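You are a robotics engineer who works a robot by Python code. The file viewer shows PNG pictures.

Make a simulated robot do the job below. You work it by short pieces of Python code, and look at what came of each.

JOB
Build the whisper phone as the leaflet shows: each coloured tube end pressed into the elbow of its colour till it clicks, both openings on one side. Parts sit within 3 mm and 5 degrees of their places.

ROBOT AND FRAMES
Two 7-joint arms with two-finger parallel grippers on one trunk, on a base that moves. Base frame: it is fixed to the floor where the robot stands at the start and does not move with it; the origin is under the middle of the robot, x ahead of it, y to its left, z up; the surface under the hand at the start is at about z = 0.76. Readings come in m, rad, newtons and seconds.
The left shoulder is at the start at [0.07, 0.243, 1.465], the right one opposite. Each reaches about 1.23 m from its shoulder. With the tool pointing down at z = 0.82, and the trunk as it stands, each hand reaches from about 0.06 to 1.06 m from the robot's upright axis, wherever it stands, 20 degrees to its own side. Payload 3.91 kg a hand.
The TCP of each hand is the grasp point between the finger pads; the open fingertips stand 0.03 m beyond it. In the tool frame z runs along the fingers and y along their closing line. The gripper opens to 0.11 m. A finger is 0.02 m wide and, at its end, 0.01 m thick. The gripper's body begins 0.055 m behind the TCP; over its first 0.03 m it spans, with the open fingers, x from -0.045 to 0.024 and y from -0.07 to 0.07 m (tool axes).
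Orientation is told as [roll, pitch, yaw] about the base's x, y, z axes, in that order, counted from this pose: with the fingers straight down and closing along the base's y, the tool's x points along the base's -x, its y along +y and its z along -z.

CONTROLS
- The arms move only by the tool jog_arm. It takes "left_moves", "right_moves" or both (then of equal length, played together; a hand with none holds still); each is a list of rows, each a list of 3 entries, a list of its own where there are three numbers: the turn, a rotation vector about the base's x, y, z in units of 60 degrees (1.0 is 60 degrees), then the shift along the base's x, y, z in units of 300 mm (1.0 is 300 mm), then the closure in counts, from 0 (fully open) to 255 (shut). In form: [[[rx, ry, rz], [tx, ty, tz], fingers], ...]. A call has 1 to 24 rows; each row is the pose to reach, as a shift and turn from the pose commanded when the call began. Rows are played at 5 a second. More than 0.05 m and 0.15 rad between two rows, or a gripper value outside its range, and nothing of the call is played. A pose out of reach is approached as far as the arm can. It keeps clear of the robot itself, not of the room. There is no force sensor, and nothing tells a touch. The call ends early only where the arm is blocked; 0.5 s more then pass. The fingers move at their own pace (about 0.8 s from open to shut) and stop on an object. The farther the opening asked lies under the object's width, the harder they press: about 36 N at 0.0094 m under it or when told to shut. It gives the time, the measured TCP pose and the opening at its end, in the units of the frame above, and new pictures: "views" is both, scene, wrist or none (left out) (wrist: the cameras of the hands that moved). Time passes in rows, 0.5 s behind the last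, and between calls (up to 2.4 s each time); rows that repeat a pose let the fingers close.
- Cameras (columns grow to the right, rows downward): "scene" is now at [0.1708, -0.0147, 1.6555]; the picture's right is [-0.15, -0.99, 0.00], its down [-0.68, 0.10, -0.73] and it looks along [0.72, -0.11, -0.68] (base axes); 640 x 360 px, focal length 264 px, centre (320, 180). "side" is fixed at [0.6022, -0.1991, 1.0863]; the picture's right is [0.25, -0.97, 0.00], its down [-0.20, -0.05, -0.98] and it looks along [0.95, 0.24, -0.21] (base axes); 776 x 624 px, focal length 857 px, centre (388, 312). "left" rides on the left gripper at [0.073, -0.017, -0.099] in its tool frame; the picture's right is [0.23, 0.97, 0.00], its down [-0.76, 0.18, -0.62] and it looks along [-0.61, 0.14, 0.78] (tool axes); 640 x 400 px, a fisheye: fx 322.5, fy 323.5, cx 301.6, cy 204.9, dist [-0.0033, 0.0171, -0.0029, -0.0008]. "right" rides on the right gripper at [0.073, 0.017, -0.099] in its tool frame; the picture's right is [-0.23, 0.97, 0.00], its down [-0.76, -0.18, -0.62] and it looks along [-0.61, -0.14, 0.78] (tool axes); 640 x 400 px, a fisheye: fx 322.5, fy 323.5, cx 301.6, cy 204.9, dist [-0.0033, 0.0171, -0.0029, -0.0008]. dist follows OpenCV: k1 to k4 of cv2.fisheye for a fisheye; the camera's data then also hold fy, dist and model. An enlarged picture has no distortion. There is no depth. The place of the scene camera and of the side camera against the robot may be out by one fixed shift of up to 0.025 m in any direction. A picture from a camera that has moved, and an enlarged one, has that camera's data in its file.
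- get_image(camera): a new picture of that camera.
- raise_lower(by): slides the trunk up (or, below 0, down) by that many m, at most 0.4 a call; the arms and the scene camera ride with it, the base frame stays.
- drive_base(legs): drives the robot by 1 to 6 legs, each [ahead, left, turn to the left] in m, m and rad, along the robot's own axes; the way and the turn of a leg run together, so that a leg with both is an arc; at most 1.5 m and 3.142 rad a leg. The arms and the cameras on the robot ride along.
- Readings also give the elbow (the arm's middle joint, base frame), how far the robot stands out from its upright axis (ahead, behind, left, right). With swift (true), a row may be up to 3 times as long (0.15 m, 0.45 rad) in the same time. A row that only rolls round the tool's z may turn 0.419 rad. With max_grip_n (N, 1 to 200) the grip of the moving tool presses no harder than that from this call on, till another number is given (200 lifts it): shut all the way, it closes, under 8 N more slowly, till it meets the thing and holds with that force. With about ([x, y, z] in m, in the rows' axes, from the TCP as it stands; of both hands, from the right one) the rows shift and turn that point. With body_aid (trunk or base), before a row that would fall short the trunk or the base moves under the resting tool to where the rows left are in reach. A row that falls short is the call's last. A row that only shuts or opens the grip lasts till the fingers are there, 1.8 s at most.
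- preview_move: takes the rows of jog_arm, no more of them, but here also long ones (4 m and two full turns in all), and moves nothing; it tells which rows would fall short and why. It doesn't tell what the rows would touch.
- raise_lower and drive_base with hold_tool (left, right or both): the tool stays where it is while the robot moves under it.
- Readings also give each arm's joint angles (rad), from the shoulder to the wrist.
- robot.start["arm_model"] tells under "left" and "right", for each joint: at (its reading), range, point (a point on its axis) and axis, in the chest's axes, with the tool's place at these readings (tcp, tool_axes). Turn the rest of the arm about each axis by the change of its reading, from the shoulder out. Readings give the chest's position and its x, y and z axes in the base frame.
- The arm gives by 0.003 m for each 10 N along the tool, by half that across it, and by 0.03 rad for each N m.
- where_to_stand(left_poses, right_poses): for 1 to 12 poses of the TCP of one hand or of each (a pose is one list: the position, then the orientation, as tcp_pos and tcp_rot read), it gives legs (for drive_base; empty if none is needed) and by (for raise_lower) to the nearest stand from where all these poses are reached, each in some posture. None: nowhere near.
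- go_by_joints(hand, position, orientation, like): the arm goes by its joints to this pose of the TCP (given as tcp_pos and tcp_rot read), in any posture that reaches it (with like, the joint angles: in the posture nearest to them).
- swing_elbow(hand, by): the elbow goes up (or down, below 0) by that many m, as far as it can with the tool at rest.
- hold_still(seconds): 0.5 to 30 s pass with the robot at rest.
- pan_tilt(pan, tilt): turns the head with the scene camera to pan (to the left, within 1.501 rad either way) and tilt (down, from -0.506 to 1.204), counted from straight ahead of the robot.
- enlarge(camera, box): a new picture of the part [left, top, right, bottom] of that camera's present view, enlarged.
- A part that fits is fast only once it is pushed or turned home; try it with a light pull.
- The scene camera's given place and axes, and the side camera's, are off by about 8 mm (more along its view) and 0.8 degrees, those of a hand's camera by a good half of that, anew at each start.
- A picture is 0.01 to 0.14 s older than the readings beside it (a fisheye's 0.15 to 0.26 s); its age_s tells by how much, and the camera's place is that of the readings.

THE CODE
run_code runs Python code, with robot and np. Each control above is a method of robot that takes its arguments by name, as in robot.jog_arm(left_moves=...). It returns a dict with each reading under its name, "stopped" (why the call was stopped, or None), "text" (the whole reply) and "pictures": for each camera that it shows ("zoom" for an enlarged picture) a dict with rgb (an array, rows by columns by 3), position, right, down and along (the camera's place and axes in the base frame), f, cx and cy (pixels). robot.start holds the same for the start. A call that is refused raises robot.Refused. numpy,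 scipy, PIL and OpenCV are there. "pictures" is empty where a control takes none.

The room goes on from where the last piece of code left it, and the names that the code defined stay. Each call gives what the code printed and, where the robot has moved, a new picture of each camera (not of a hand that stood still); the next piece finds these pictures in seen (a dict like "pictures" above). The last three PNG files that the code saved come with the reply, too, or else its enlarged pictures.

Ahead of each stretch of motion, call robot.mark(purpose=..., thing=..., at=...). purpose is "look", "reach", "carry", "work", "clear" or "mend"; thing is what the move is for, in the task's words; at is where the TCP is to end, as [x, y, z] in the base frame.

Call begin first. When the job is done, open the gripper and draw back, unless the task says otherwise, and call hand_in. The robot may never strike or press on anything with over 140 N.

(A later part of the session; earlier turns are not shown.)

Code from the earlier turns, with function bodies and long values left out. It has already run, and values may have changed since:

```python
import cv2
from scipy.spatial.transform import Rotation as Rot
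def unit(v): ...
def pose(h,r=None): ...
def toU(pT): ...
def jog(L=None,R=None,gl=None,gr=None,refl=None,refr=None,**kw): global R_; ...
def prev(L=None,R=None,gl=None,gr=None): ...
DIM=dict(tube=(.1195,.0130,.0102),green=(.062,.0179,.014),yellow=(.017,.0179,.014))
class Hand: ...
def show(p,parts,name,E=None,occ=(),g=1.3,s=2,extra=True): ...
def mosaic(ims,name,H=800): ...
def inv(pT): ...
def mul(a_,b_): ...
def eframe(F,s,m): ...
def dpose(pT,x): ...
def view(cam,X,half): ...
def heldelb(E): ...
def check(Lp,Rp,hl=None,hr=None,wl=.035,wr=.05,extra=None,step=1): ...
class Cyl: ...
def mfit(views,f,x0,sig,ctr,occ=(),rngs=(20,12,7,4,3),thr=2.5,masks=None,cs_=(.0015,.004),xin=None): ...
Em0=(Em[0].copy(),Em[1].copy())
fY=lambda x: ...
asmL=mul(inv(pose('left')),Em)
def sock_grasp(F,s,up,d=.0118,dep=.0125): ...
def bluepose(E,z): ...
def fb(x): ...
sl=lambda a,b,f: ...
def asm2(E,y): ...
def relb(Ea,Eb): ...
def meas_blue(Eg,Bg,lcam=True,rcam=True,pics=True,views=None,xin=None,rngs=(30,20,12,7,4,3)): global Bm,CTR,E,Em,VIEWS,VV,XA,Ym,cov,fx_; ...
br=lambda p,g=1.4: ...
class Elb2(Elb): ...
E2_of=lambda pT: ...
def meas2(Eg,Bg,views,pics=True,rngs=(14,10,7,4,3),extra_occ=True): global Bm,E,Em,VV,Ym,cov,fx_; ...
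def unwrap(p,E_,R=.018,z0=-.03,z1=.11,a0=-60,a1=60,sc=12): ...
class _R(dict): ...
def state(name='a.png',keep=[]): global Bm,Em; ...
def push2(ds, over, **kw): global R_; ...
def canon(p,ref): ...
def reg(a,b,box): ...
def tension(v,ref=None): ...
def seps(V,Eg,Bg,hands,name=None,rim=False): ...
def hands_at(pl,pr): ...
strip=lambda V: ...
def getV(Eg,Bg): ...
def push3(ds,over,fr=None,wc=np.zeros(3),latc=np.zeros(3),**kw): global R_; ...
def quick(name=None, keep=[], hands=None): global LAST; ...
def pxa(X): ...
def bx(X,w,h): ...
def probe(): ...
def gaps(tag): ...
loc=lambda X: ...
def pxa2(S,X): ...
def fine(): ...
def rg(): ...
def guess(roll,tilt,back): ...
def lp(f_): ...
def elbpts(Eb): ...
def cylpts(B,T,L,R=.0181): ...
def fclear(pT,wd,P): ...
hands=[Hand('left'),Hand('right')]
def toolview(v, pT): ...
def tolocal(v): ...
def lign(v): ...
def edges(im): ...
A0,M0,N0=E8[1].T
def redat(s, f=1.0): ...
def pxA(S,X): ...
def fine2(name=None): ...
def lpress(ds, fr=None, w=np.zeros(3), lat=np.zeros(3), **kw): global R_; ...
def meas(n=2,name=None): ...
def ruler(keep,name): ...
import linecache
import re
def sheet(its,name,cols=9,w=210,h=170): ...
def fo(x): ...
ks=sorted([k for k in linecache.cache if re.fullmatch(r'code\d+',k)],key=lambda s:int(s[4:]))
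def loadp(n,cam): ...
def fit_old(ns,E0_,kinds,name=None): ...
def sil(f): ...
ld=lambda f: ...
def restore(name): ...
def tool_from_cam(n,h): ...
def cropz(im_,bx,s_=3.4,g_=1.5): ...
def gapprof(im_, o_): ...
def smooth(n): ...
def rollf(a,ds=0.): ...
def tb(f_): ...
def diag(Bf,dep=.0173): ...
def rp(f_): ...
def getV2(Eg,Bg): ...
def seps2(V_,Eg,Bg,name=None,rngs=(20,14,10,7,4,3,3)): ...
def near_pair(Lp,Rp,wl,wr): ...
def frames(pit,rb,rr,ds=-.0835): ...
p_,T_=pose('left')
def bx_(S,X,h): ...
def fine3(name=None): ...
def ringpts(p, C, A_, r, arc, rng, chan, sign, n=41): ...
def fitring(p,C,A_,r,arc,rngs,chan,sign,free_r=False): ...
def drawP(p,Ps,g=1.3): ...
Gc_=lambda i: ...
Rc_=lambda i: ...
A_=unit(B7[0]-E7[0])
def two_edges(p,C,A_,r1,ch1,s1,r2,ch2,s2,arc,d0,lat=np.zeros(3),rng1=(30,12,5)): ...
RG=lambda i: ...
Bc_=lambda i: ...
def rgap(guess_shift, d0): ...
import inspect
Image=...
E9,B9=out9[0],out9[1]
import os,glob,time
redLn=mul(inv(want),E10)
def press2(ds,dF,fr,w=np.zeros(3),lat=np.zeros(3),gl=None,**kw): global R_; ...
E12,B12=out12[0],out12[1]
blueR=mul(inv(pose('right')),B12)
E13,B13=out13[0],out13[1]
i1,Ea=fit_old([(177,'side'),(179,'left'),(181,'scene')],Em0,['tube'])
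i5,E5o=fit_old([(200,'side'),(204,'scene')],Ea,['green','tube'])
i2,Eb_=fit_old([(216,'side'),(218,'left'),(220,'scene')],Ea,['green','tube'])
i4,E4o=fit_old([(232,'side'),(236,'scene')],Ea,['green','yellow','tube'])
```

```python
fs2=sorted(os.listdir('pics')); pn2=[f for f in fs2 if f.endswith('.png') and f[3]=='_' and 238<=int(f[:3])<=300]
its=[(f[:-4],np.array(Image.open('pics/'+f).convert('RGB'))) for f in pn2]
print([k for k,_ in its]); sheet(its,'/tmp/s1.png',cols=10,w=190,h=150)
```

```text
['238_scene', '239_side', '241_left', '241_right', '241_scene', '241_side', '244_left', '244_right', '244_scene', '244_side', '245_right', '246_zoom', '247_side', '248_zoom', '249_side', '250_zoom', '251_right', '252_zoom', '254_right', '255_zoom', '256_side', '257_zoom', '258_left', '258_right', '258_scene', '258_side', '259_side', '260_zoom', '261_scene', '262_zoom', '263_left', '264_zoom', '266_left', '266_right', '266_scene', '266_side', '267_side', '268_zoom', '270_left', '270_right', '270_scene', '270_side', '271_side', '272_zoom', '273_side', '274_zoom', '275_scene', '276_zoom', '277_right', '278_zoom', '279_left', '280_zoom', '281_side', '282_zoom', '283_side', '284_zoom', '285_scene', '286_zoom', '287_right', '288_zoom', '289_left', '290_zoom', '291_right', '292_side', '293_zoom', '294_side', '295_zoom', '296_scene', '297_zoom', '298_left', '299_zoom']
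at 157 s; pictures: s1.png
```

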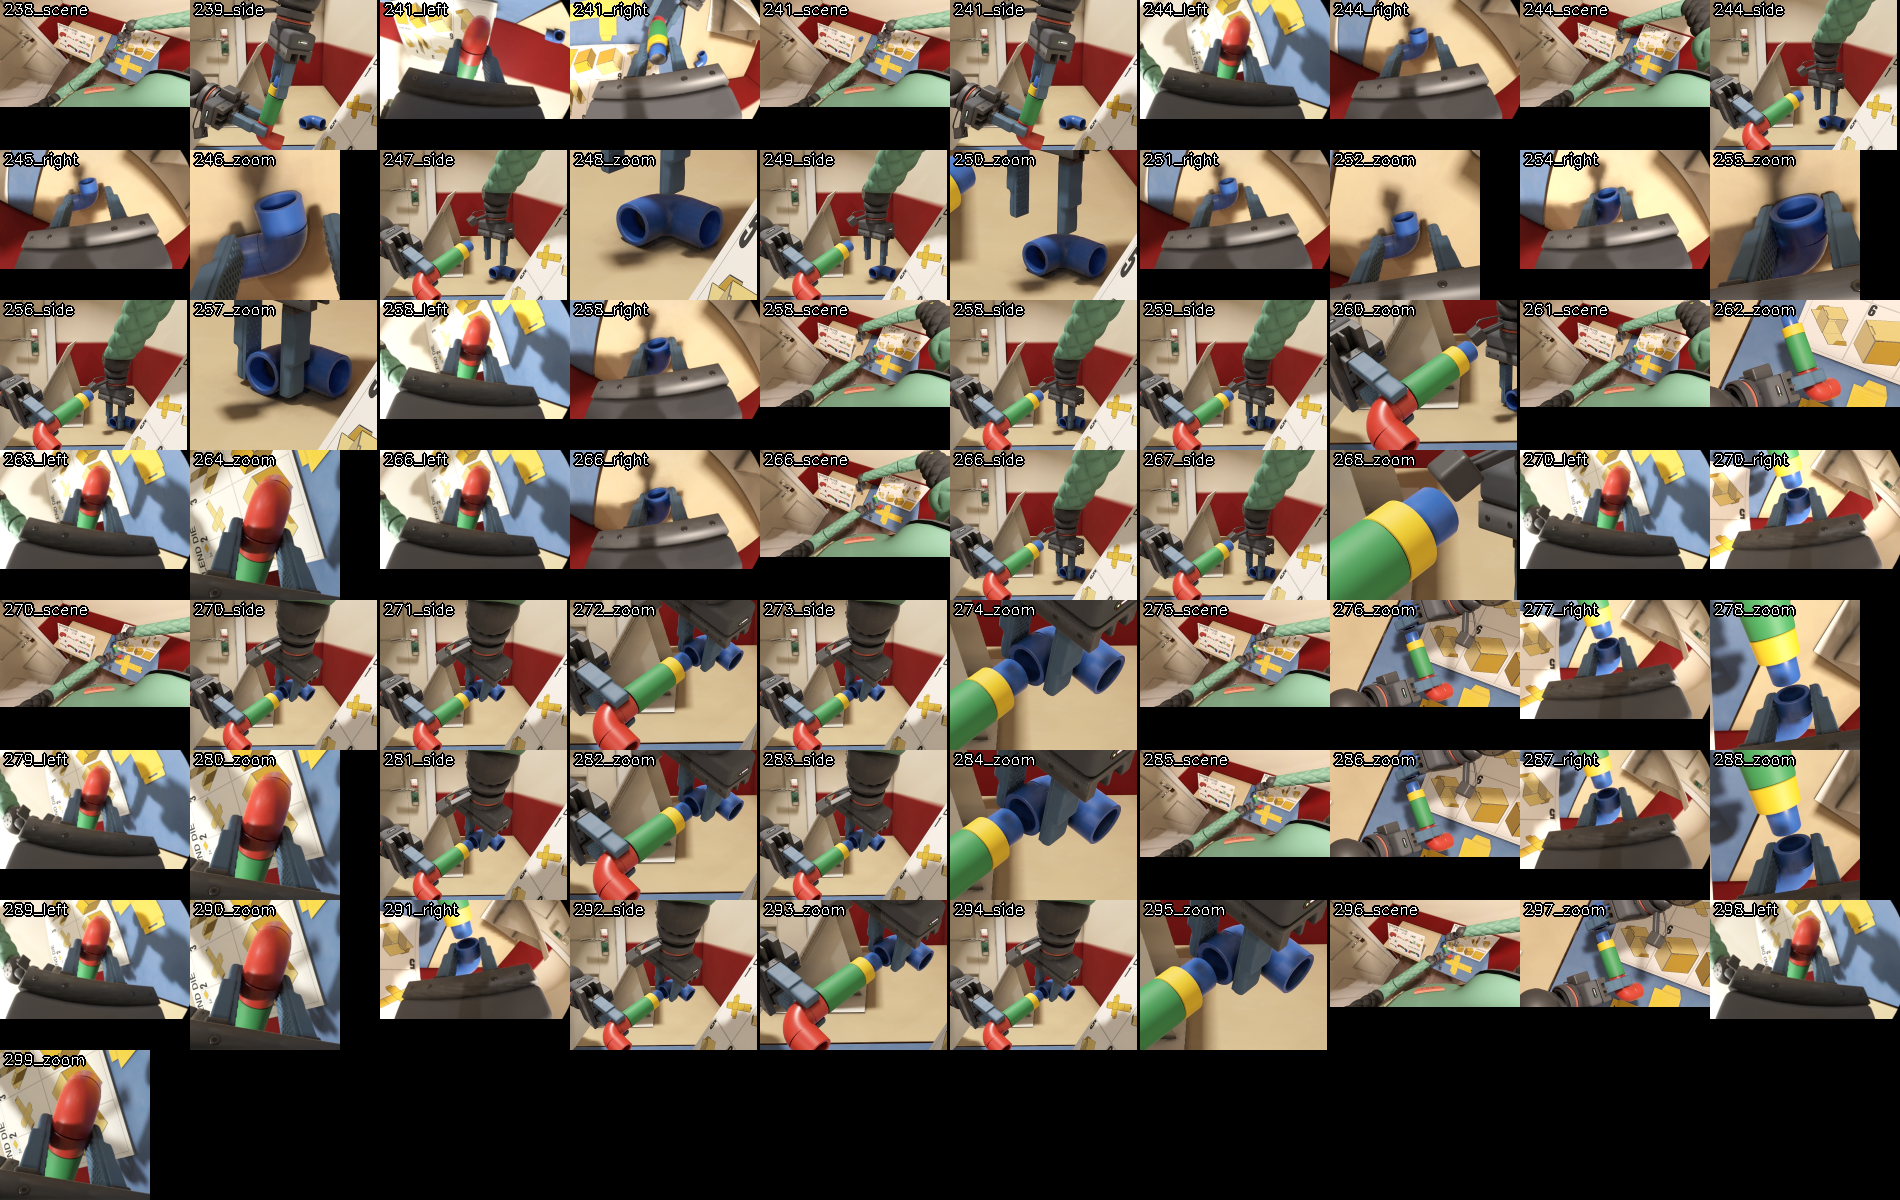

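```python
L258=tool_from_cam('258','left'); Eg_=mul(L258,asmL)
i6,E6o=fit_old([(260,'side'),(262,'scene'),(264,'left')],Eg_,['green','yellow','tube'])
L270=tool_from_cam('270','left'); Eg2=mul(L270,mul(inv(L258),E6o))
i7,E7o=fit_old([(272,'side'),(276,'scene'),(278,'right'),(280,'left'),(274,'side')],Eg2,['green','yellow','tube'])
Image.fromarray(np.hstack([i6,i7])).save('/tmp/a.png')
im_=np.hstack([np.array(Image.open(f'pics/{n}.png').convert('RGB'))[:400,150:500] for n in('241_left','244_left','258_left','270_left')]); Image.fromarray(cv2.resize(im_,None,fx=1.4,fy=1.4,interpolation=cv2.INTER_CUBIC)).save('/tmp/b.png')
```

```text
n [439, 561, 6] med px [0.28, 0.32, 0.97]
cams [[-1.6, 0.6, 0.2, 0.8, -0.5, -1.0], [0.3, -1.7, -0.2, -0.9, 0.4, 1.2], [0.6, 0.4, -0.4, -0.0, -0.1, -0.1]]
  green base [ 0.09  0.45 -0.09] top [62.88  1.41  0.89] tilt [0.87 0.89]
  yellow base [62.44  1.46  0.6 ] top [79.64  1.83  0.74] tilt [1.23 0.46]
  tube base [-20.23  -0.11  -0.22] top [100.25   1.66   0.39] tilt [0.84 0.29]
  down [-0.3322  0.4347  0.8371]
n [424, 562, 58, 5, 233] med px [0.25, 0.26, 0.58, 0.7, 0.21]
cams [[-1.1, 0.6, 0.4, 0.5, -0.2, -0.8], [0.7, -1.7, 0.2, -0.6, 0.5, 0.9], [0.3, -0.4, 0.3, -0.1, -0.1, 0.1], [0.6, 0.8, -1.4, 0.1, -0.3, -0.1], [-0.9, 0.6, 0.4, 0.1, 0.0, -0.1]]
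  green base [ 0.09  0.44 -0.21] top [62.88  1.22  0.61] tilt [0.72 0.74]
  yellow base [62.53  1.26  0.48] top [79.73  1.56  0.47] tilt [ 1.01 -0.02]
  tube base [-20.09  -0.    -0.32] top [100.4    1.34   0.23] tilt [0.64 0.26]
  down [-0.3288  0.4353  0.8381]
at 157 s; pictures: a.png, b.png
```

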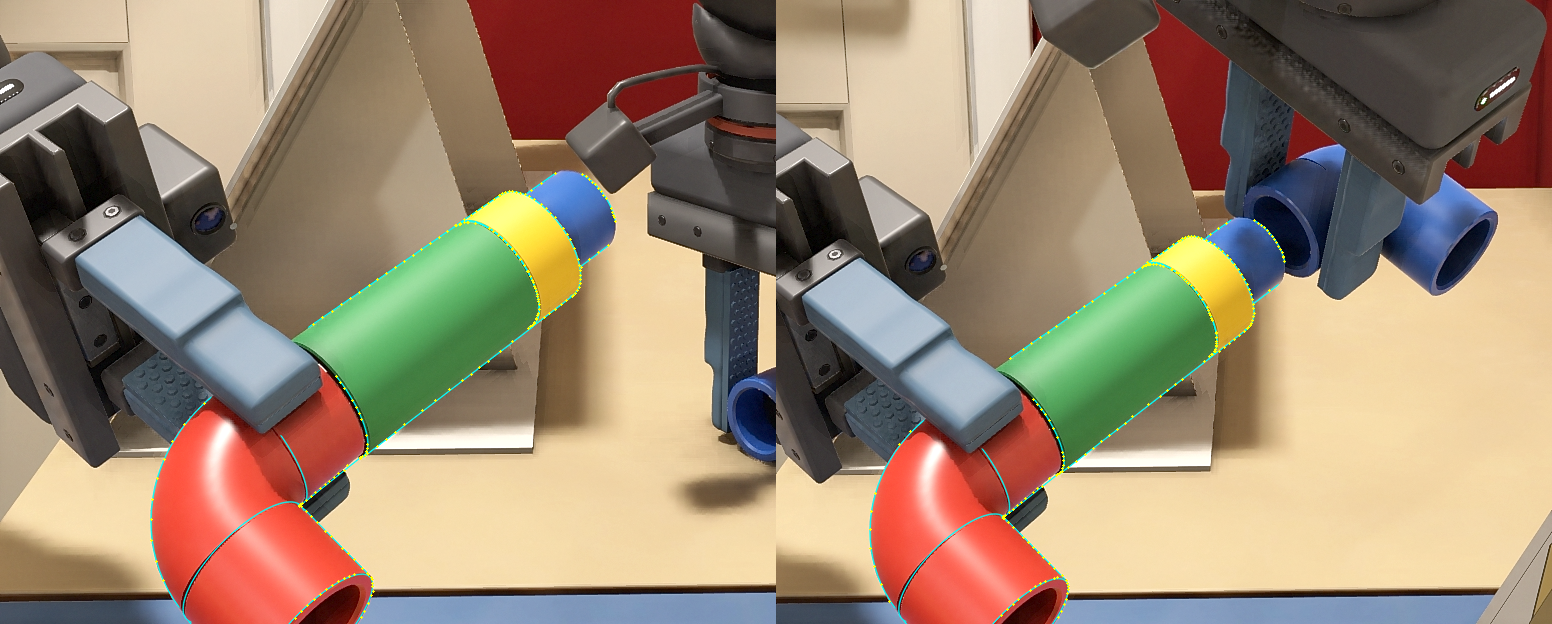

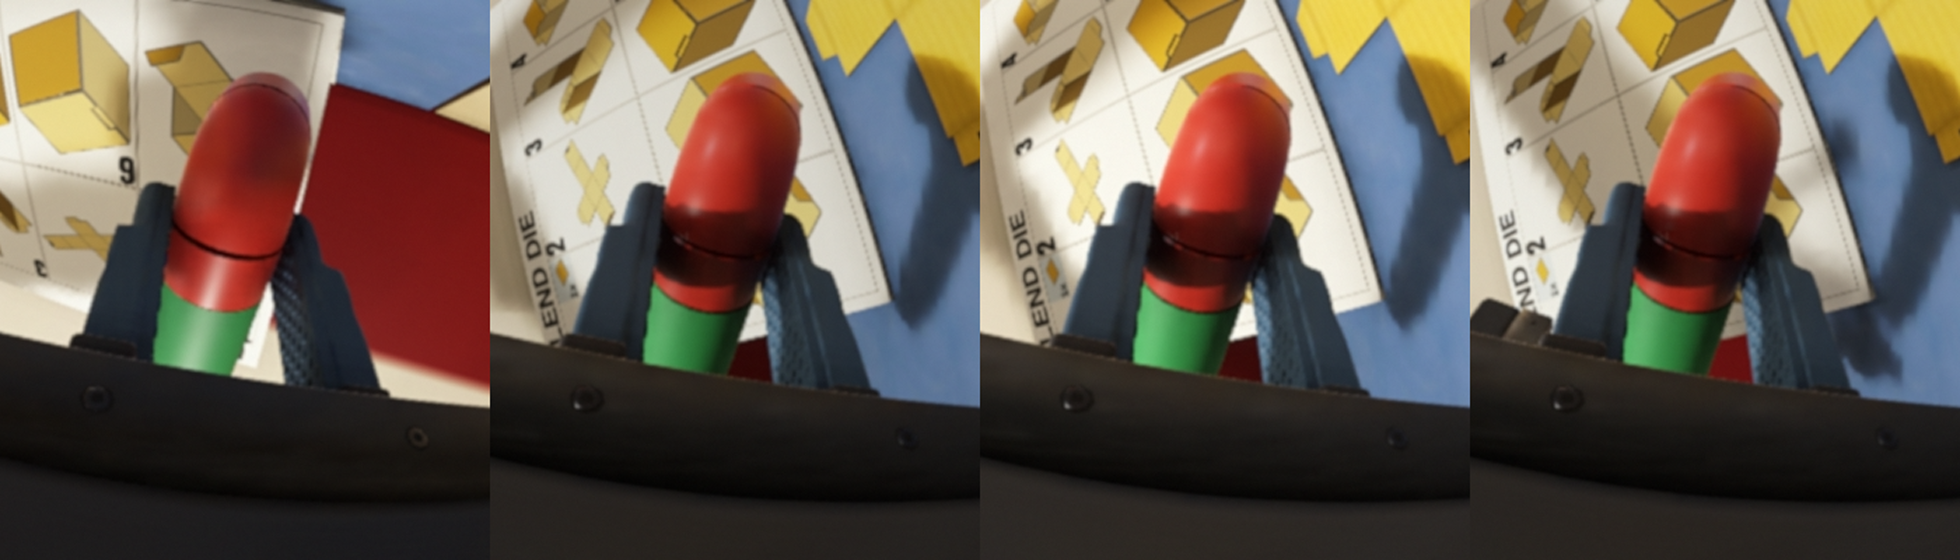

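```python
Ap=-B13[1][:,0]*0+unit(mul(B13,mul(inv(B12),E12))[0]-B13[0])*-1
Ehome=mul(B13,mul(inv(B9),E9)); Et=eframe(Ehome[0],Ap,unit(Ehome[1][:,1]-Ap*(Ap@Ehome[1][:,1])))
pl=pose('left'); want=mul(E13,inv(redLn))
print('to grip',(Et[1].T@(want[0]-pl[0])*1e3).round(2),(Et[1].T@Rot.from_matrix(want[1]@pl[1].T).as_rotvec(degrees=True)).round(2))
# straight frame, as learnt from the last re-grip (it ended 1.1 deg over about n)
Es=(Ehome[0]-Ap*.0015,Rot.from_rotvec(Et[1]@np.radians([0,.3,-.8])).as_matrix()@Ehome[1]); t0_=mul(Es,inv(redLn))
outs_=[(t0_[0]-Ap*d,t0_[1]) for d in(.003,.010,.019,.028,.034,.036,.036)]
Lp_=[want,want,want,t0_]+outs_
check([toU(x) for x in Lp_[-2:]],None,hl=heldelb(redLn),wl=.035)
prev(L=Lp_)
```

```text
to grip [-5.66 -0.07 -0.07] [ 3.42  1.38 -0.53]
0 [ 0.887 -0.221  0.932] [ 0.974 -0.368  0.926] LR 94 Lroom 123 Rroom 60 sw 9 111 mg 0.51 0.57 q6L -0.82 
1 [ 0.887 -0.221  0.932] [ 0.974 -0.368  0.926] LR 94 Lroom 123 Rroom 60 sw 9 111 mg 0.51 0.57 q6L -0.82 
every row is in reach
at 157 s; pictures: scene, side
```

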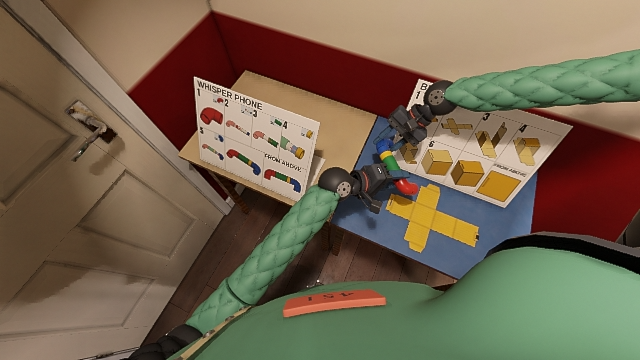

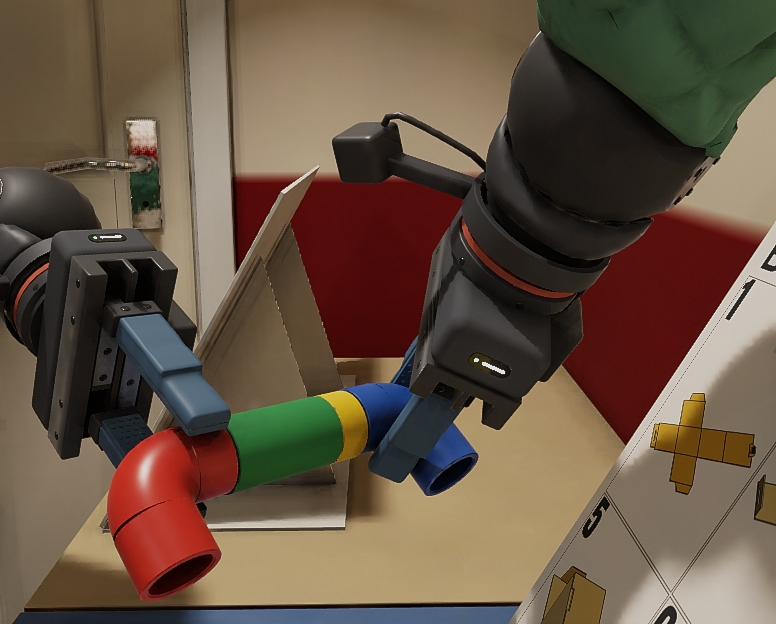

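```python
robot.mark(purpose='mend',thing='red elbow drawn off the tube to start the fit afresh',at=[float(x) for x in outs_[-1][0]])
Lp_=[want,want,want,t0_]+[(t0_[0]-Ap*d,t0_[1]) for d in(.0012,.002,.002,.002)]
pr_b=pose('right')
r=jog(L=Lp_,gl=[148,148]+[255]*6)
print('right moved',(Et[1].T@(pose('right')[0]-pr_b[0])*1e3).round(2))
o11_,im11_=fine3('/tmp/f.png')
Eg=mul(pose('left'),redLn); Bg=mul(pose('right'),blueR)
V14=getV2(Eg,Bg); out14=seps2(V14,Eg,Bg,None); E14,B14=out14[0],out14[1]
print('red in left',mul(inv(pose('left')),E14)[0]*1e3)
```

```text
left err mm [-1.0871  0.6868 -0.5759] deg [-0.43  0.02  0.16]
t 159.5 stopped None
left uvz [ 0.9098 -0.2447  0.9305] rot [-1.18, 0.047, -0.594] w 0.0344 q [0.098, 0.117, -1.014, 1.85, 0.876, -0.819, 0.845] elb [1.1883 0.3506 0.9288]
right uvz [ 0.9736 -0.3682  0.9263] rot [0.494, 0.448, -1.259] w 0.0414 q [1.061, 1.299, -1.791, 1.965, 1.88, -0.628, 1.056] elb [ 0.4834 -0.4006  1.3688]
right moved [ 0.03 -0.11  0.08]
{'red': (-0.67, 0.92, 0.78), 'lfinger': (-4.87, 1.23, 0.99), 'blue': (-0.04, -0.05, 1.0), 'rfinger': (-0.21, 0.13, 1.0)}
n [586, 394, 438, 270, 385, 108, 367] med px [0.25, 0.24, 0.18, 0.31, 0.23, 0.32, 0.25]
cams [[-2.1, 0.1, 0.2, 0.4, -0.1, 0.7], [-1.5, 0.3, 0.0, -1.0, -0.1, 0.1], [-0.3, -2.0, 0.3, 0.9, 0.6, 1.0], [1.3, -0.2, -0.4, -0.2, -0.2, -1.0], [1.3, -0.1, -0.6, -0.6, -0.7, -0.2], [1.5, 1.4, 1.2, -0.0, 0.0, -0.7], [-2.2, 0.1, 0.3, 0.5, 0.7, 0.3]]
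depth mm 17.82  lateral (m,n) mm [ 1.31 -2.21]  turn deg (roll,about m,about n) [-0.68  1.57  0.41]
green in red frame [2.93 0.54 0.55] [ 0.68 -1.37] ring top to blue 0.61 sd [0.3  0.19 0.23 0.19 0.36 0.3 ]
red in left [-20.4694   0.3903  19.9694]
at 159 s; pictures: scene, left, side, f.png
```

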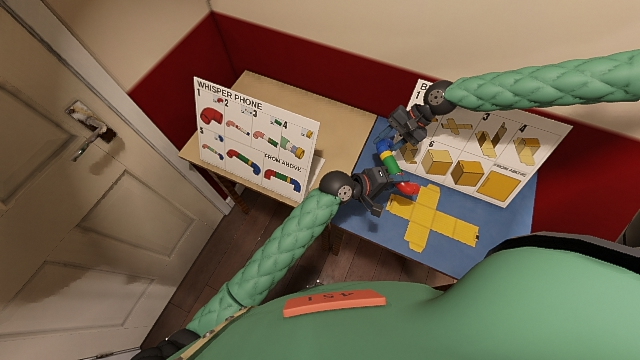

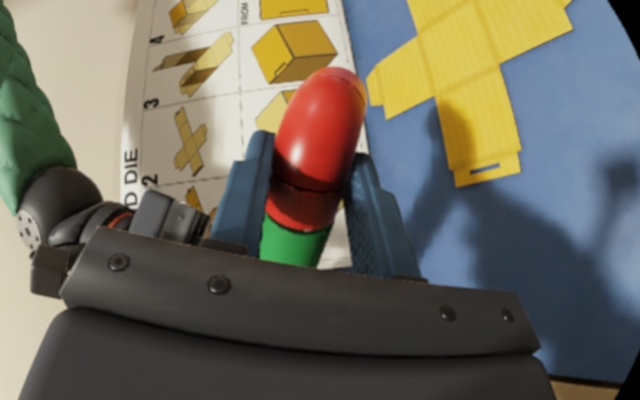

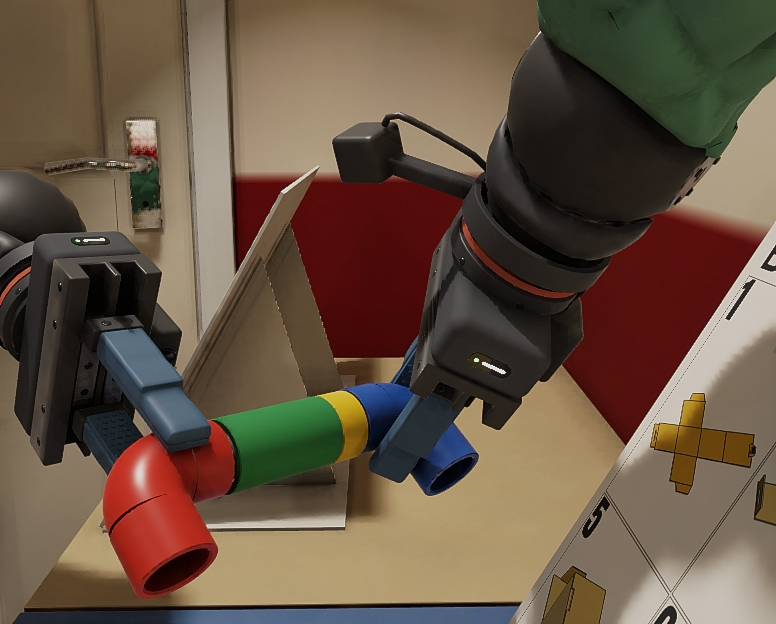

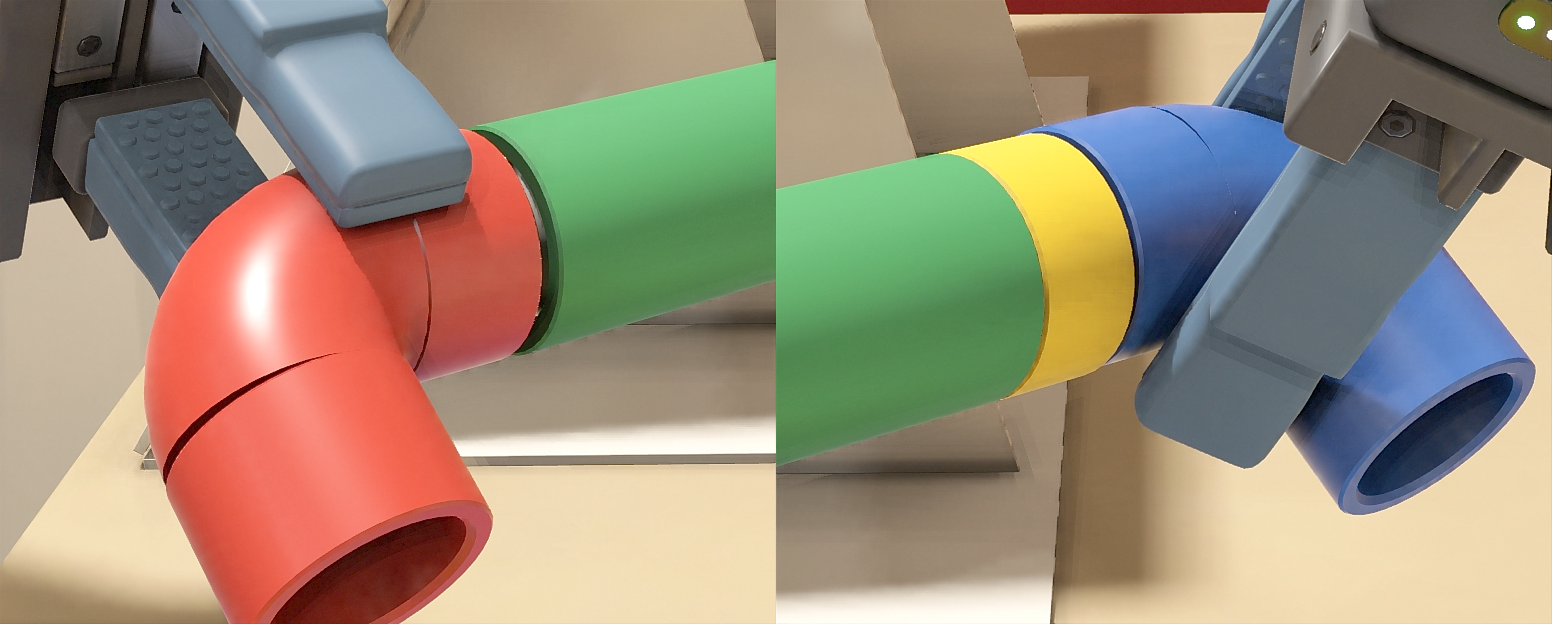

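```python
Ap=unit(out14[3][1].a+unit(B14[0]-E14[0])*.0+(-B14[1][:,0])); print(Ap, out14[3][1].a, -B14[1][:,0], unit(B14[0]-E14[0]))
Ap=unit(out14[3][1].a+unit(B14[0]-E14[0]))
Et=eframe(E14[0],Ap,unit(B14[1][:,1]-Ap*(Ap@B14[1][:,1]))); redL=mul(inv(pose('left')),E14); blueR=mul(inv(pose('right')),B14)
w_=Rot.from_matrix(Et[1]@E14[1].T).as_rotvec(); print(np.degrees(Et[1].T@w_))
robot.mark(purpose='mend',thing='red elbow drawn off the tube to start the fit afresh',at=(pose('left')[0]-Ap*.034).tolist())
lpress([-2,-7,-15,-24,-31,-34,-34,-34],[.6,1,1,1,1,1,1,1],w=w_)
Eg=mul(pose('left'),redL)
c_=Eg[0]+Ap*.02
z1_=view('side',c_,.04); z2_=view('right',c_,.04); z3_=view('scene',c_,.06)
Image.fromarray(np.hstack([cv2.resize(br(z1_,1.2),(900,724)),cv2.resize(br(z2_,1.2),(1158,724))])).save('/tmp/a.png'); Image.fromarray(br(z3_,1.2)).save('/tmp/b.png')
```

```text
[ 0.8491 -0.5263 -0.0455] [ 0.8485 -0.527  -0.0484] [ 0.8497 -0.5256 -0.0426] [ 0.846  -0.531  -0.0486]
[-0.6777  1.4423  0.8008]
tcp moved [-33.4198  -0.5311  -0.4552] t 161.3 None 0.0344
at 161 s; pictures: scene, left, side, b.png
```

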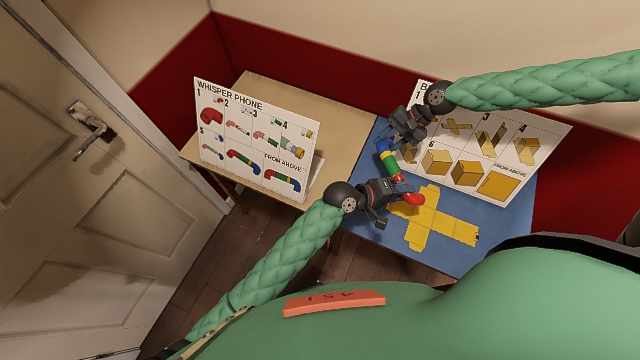

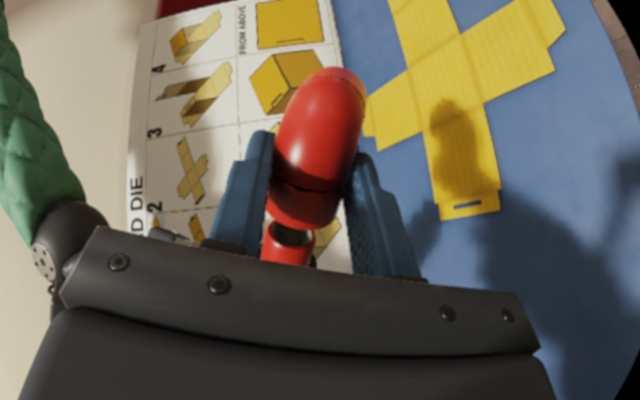

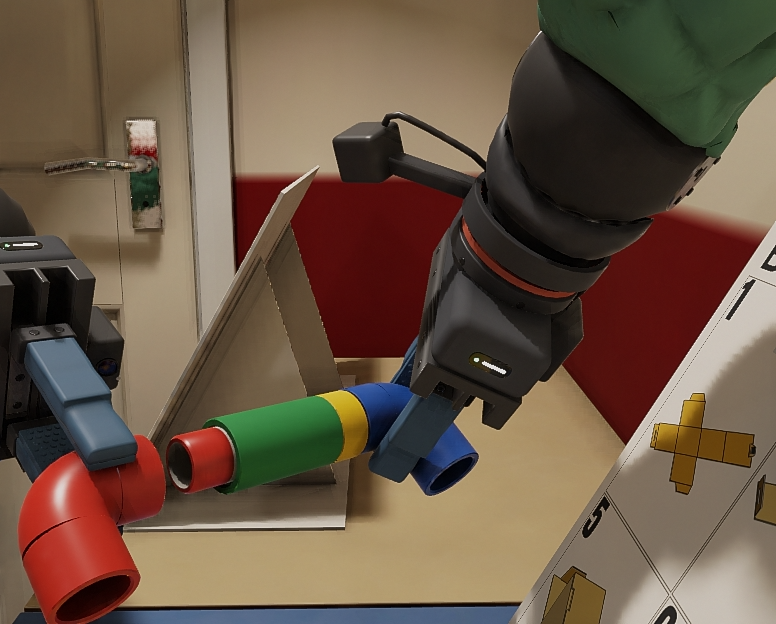

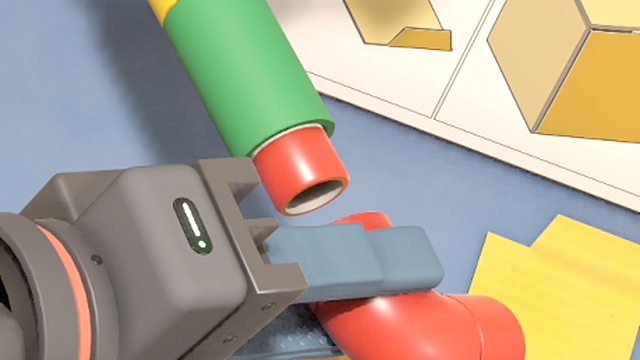

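View /tmp/a.png

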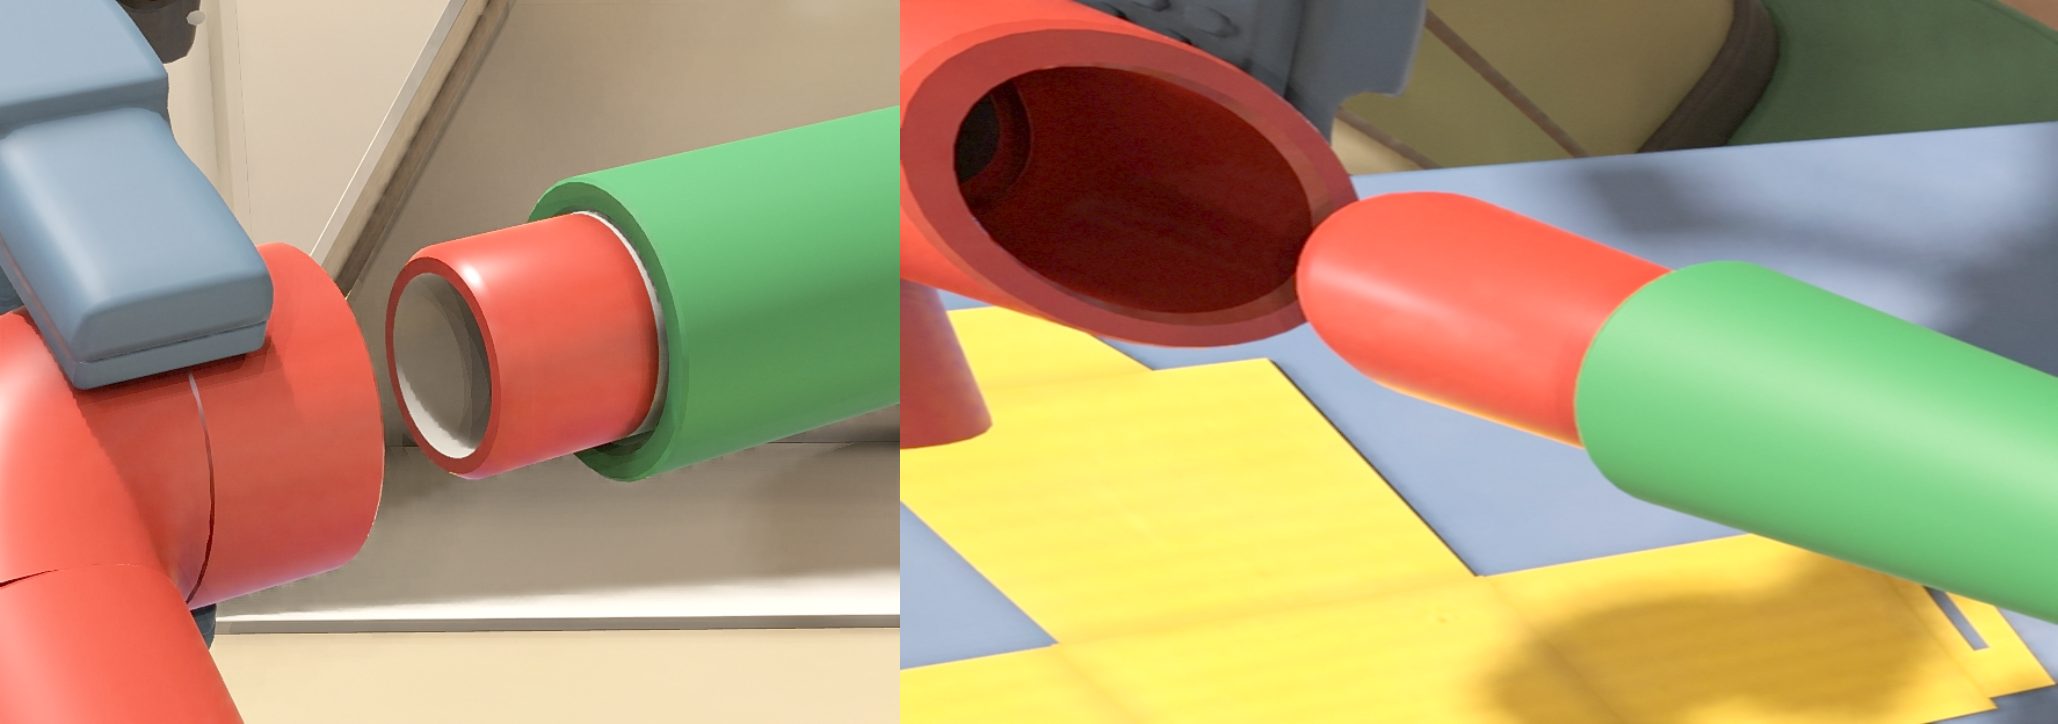

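```python
r1_=robot.enlarge(camera='scene',box=[185,70,335,205])
p_=r1_['pictures']['zoom']; print(p_['rgb'].shape)
Image.fromarray(cv2.resize(p_['rgb'],None,fx=2,fy=2,interpolation=cv2.INTER_CUBIC)).save('/tmp/l0.png')
r2_=robot.enlarge(camera='scene',box=[190,75,280,150]); r3_=robot.enlarge(camera='scene',box=[240,95,330,170]); r4_=robot.enlarge(camera='scene',box=[190,130,320,205])
Image.fromarray(np.vstack([np.hstack([r2_['pictures']['zoom']['rgb'],r3_['pictures']['zoom']['rgb']])])).save('/tmp/l1.png')
Image.fromarray(r4_['pictures']['zoom']['rgb']).save('/tmp/l2.png')
```

```text
(360, 640, 3)
at 161 s; pictures: l0.png, l1.png, l2.png
```

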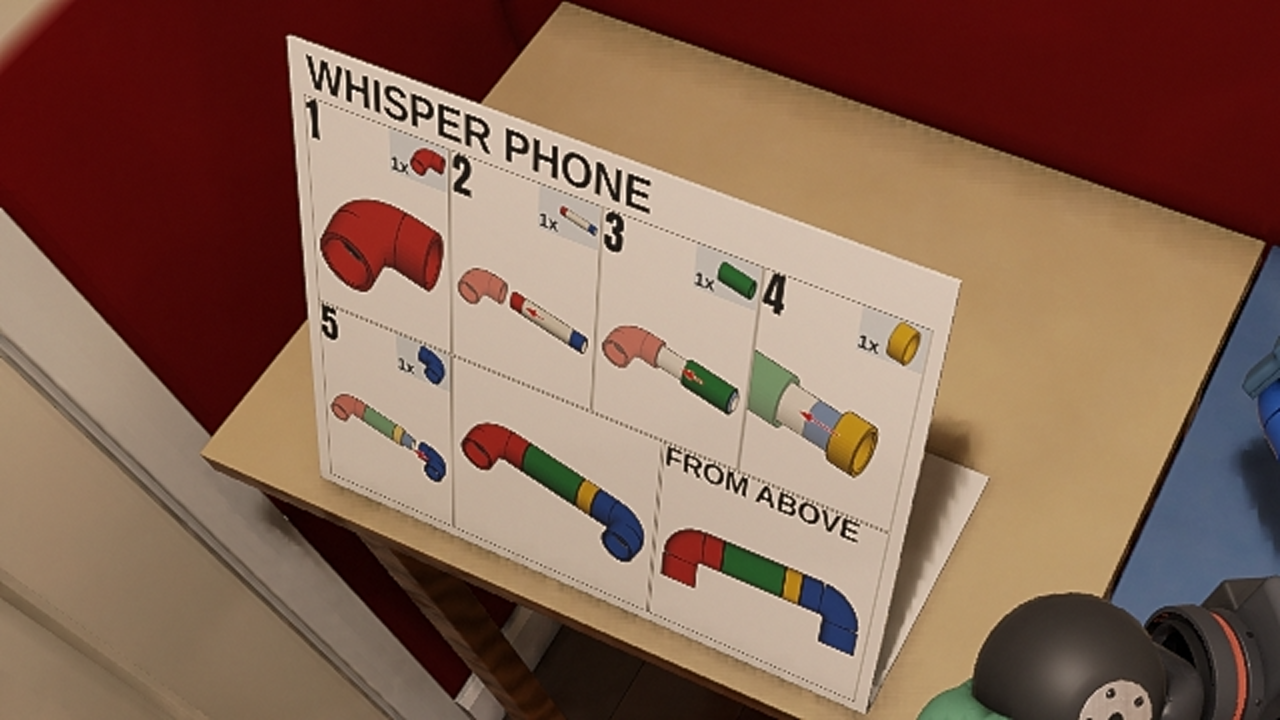

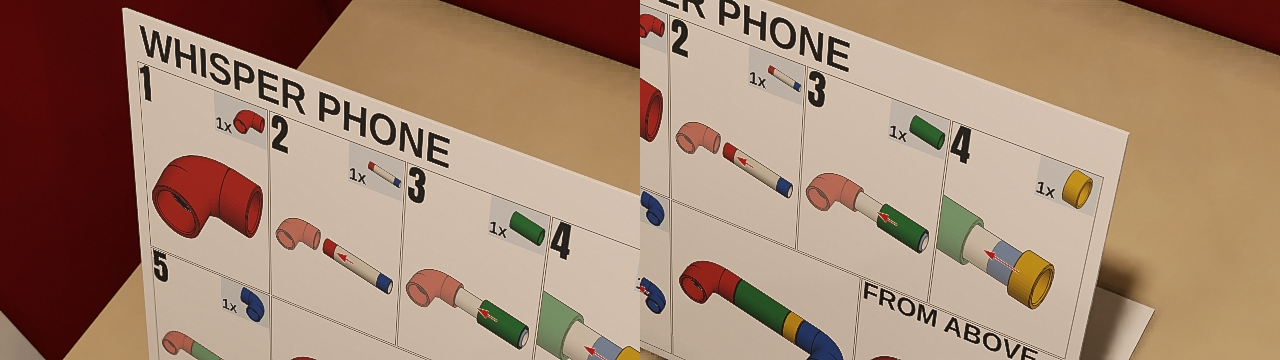

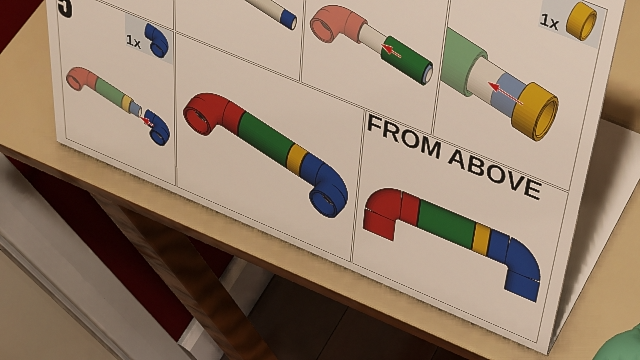

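```python
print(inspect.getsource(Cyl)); print(DIM); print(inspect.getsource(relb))
Eg=mul(pose('left'),redL); Bg=mul(pose('right'),blueR); A_=Ap; T_=Et[1]; tip_=Bg[0]-A_*.1007
Vs=[view('side',tip_+A_*.03+T_[:,1]*.012,.115),view('side',tip_,.045),view('scene',tip_+A_*.02,.10),view('right',tip_+A_*.01,.05),view('right',Bg[0]+A_*.0+Bg[1][:,1]*.012,.055),view('left',Eg[0]-A_*.01,.06),view('side',Bg[0]+A_*.005+Eg[1][:,1]*.015,.055)]
hands=[Hand('left'),Hand('right')]
def f5(x):
    G=dpose((Bg[0]-A_*.0807,T_),x[12:18]); Y=dpose((Bg[0]-A_*.0179,T_),x[18:24]); Tu=dpose((tip_,T_),x[24:30])
    return [E2_of(dpose(Eg,x[:6])),Cyl(G[0],G[1][:,0],'green'),Cyl(Y[0],Y[1][:,0],'yellow'),E2_of(dpose(Bg,x[6:12])),Cyl(Tu[0],Tu[1][:,0],'tube')]
x5,VV5,EE5,cov5,_=mfit(Vs,f5,np.zeros(30),([.003]*3+[.04]*3)*2+([.002]*3+[.02]*3)*3,tip_+A_*.02,hands,cs_=(.002,.003),rngs=(20,14,10,7,4,3,3))
E15=dpose(Eg,x5[:6]); B15=dpose(Bg,x5[6:12]); P5=f5(x5); relb(E15,B15)
for q_ in (P5[4],P5[1],P5[2]): print(q_.k,'base in red',(E15[1].T@(q_.B-E15[0])*1e3).round(2),'dir',np.degrees(E15[1].T@q_.a)[1:].round(2),'base from blue rim',round((B15[0]-q_.B)@A_*1e3,2))
mosaic([show(VV5[i],P5,None,EE5[i],hands,s=1) for i in(1,3)],'/tmp/a.png',800); mosaic([show(VV5[i],P5,None,EE5[i],hands,s=1) for i in(0,2)],'/tmp/b.png',700)
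```

```text
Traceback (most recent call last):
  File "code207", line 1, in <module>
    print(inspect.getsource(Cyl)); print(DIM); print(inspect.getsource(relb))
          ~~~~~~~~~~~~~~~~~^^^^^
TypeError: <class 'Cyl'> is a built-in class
at 161 s; pictures: none, as the robot has not moved
```

```python
print(DIM)
for k in ks:
    s_=''.join(linecache.getlines(k)); m_=re.search(r'(?m)^class Cyl',s_)
    if m_: print(k,s_[m_.start():m_.start()+1100])
Eg=mul(pose('left'),redL); Bg=mul(pose('right'),blueR); A_=Ap; T_=Et[1]; tip_=Bg[0]-A_*.1007
Vs=[view('side',tip_+A_*.03+T_[:,1]*.012,.115),view('side',tip_,.045),view('scene',tip_+A_*.02,.10),view('right',tip_+A_*.01,.05),view('right',Bg[0]+A_*.0+Bg[1][:,1]*.012,.055),view('left',Eg[0]-A_*.01,.06),view('side',Bg[0]+A_*.005+Eg[1][:,1]*.015,.055)]
hands=[Hand('left'),Hand('right')]
def f5(x):
    G=dpose((Bg[0]-A_*.0807,T_),x[12:18]); Y=dpose((Bg[0]-A_*.0179,T_),x[18:24]); Tu=dpose((tip_,T_),x[24:30])
    return [E2_of(dpose(Eg,x[:6])),Cyl(G[0],G[1][:,0],'green'),Cyl(Y[0],Y[1][:,0],'yellow'),E2_of(dpose(Bg,x[6:12])),Cyl(Tu[0],Tu[1][:,0],'tube')]
x5,VV5,EE5,cov5,_=mfit(Vs,f5,np.zeros(30),([.003]*3+[.04]*3)*2+([.002]*3+[.02]*3)*3,tip_+A_*.02,hands,cs_=(.002,.003),rngs=(20,14,10,7,4,3,3))
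E15=dpose(Eg,x5[:6]); B15=dpose(Bg,x5[6:12]); P5=f5(x5); relb(E15,B15)
for q_ in (P5[4],P5[1],P5[2]): print(q_.k,'base in red',(E15[1].T@(q_.B-E15[0])*1e3).round(2),'dir',np.degrees(E15[1].T@q_.a)[1:].round(2),'base from blue rim',round((B15[0]-q_.B)@A_*1e3,2))
mosaic([show(VV5[i],P5,None,EE5[i],hands,s=1) for i in(1,3)],'/tmp/a.png',800); mosaic([show(VV5[i],P5,None,EE5[i],hands,s=1) for i in(0,2)],'/tmp/b.png',700)
```

```text
{'tube': (0.1205, 0.01335, 0.0104, 0.02, 0.001), 'green': (0.0628, 0.0181, 0.0141), 'yellow': (0.0172, 0.0181, 0.0141)}
code32 class Cyl:
    def curves(s,p): return box(s.T,s.p
code48 class Cyl:
n [794, 343, 617, 168, 327, 164, 400] med px [0.28, 0.18, 0.32, 0.26, 0.28, 0.19, 0.26]
cams [[-1.9, -0.0, 0.4, 1.0, -0.4, -0.7], [-1.5, 0.2, 0.2, 0.5, 0.7, -0.3], [0.0, -1.3, 1.6, 0.7, 1.4, 2.0], [1.7, -0.1, -0.2, -0.8, -0.9, 0.6], [1.6, -0.1, 0.1, -0.1, -0.1, -1.3], [-0.2, 0.5, -1.1, -0.8, 0.1, -0.2], [-1.4, 0.1, 0.2, -0.2, -0.4, -0.2]]
depth mm -16.73  lateral (m,n) mm [-1.41 -3.02]  turn deg (roll,about m,about n) [ 0.74  0.56 -1.16]
tube base in red [16.86 -0.18 -1.27] dir [-0.95 -1.02] base from blue rim 100.95
green base in red [37.16 -0.36 -0.67] dir [-0.67 -1.12] base from blue rim 80.66
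yellow base in red [99.68 -1.06 -1.86] dir [-1.07 -2.08] base from blue rim 18.13
at 161 s; pictures: a.png
```

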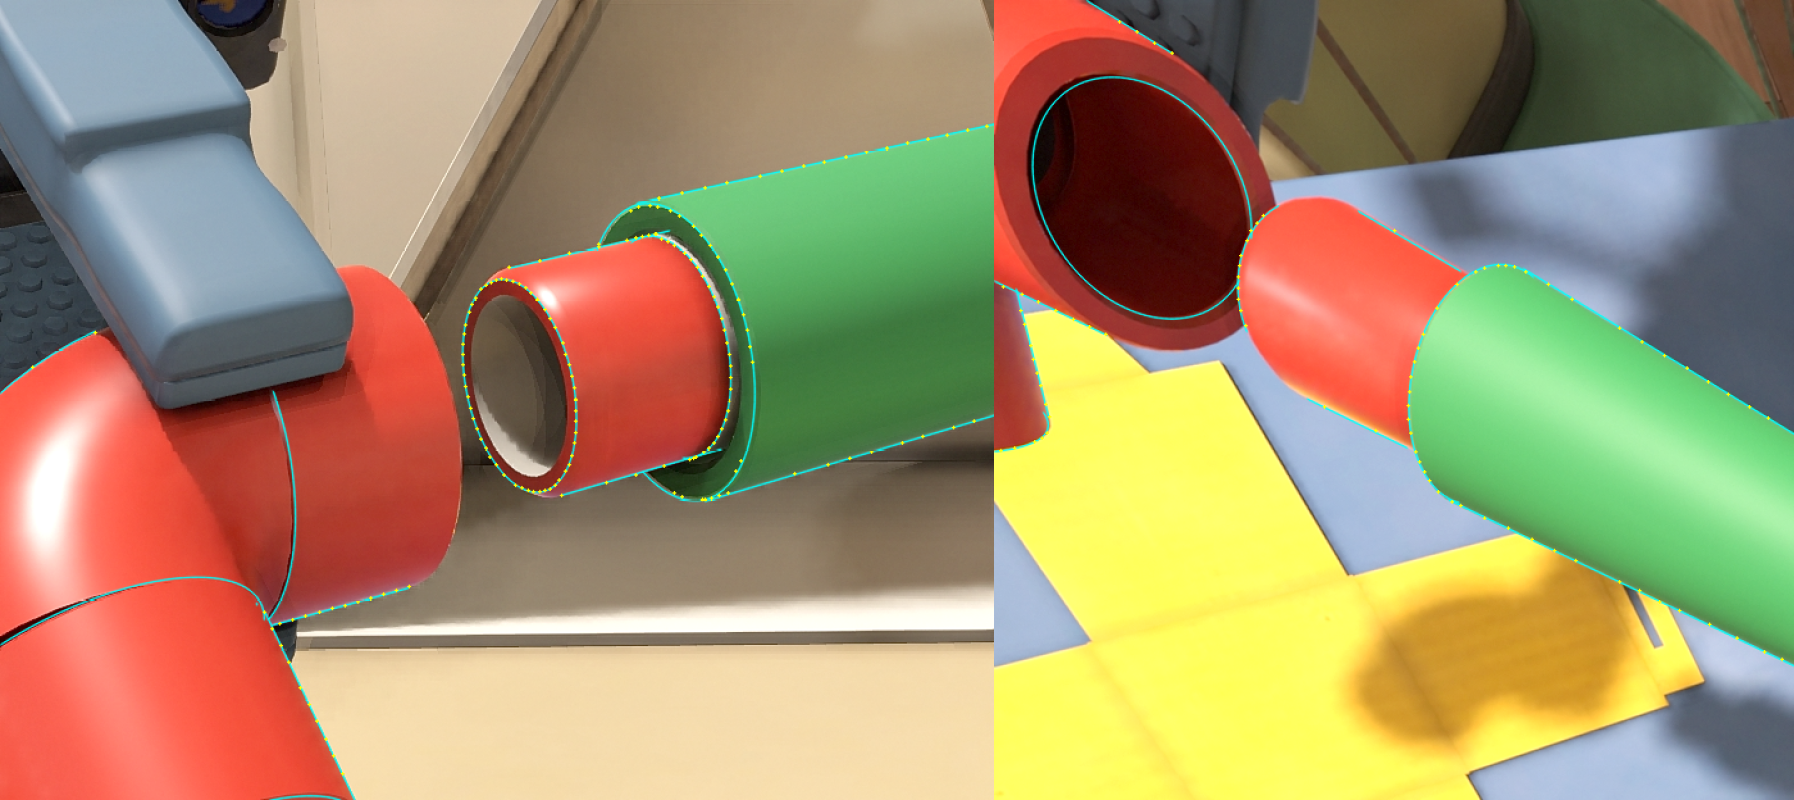

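```python
pn3=[f for f in fs2 if f.endswith('.png') and f[3]=='_' and 130<=int(f[:3])<=182]
its=[(f[:-4],np.array(Image.open('pics/'+f).convert('RGB'))) for f in pn3]
sheet(its,'/tmp/s1.png',cols=10,w=190,h=150)
```

```text
at 161 s; pictures: s1.png
```

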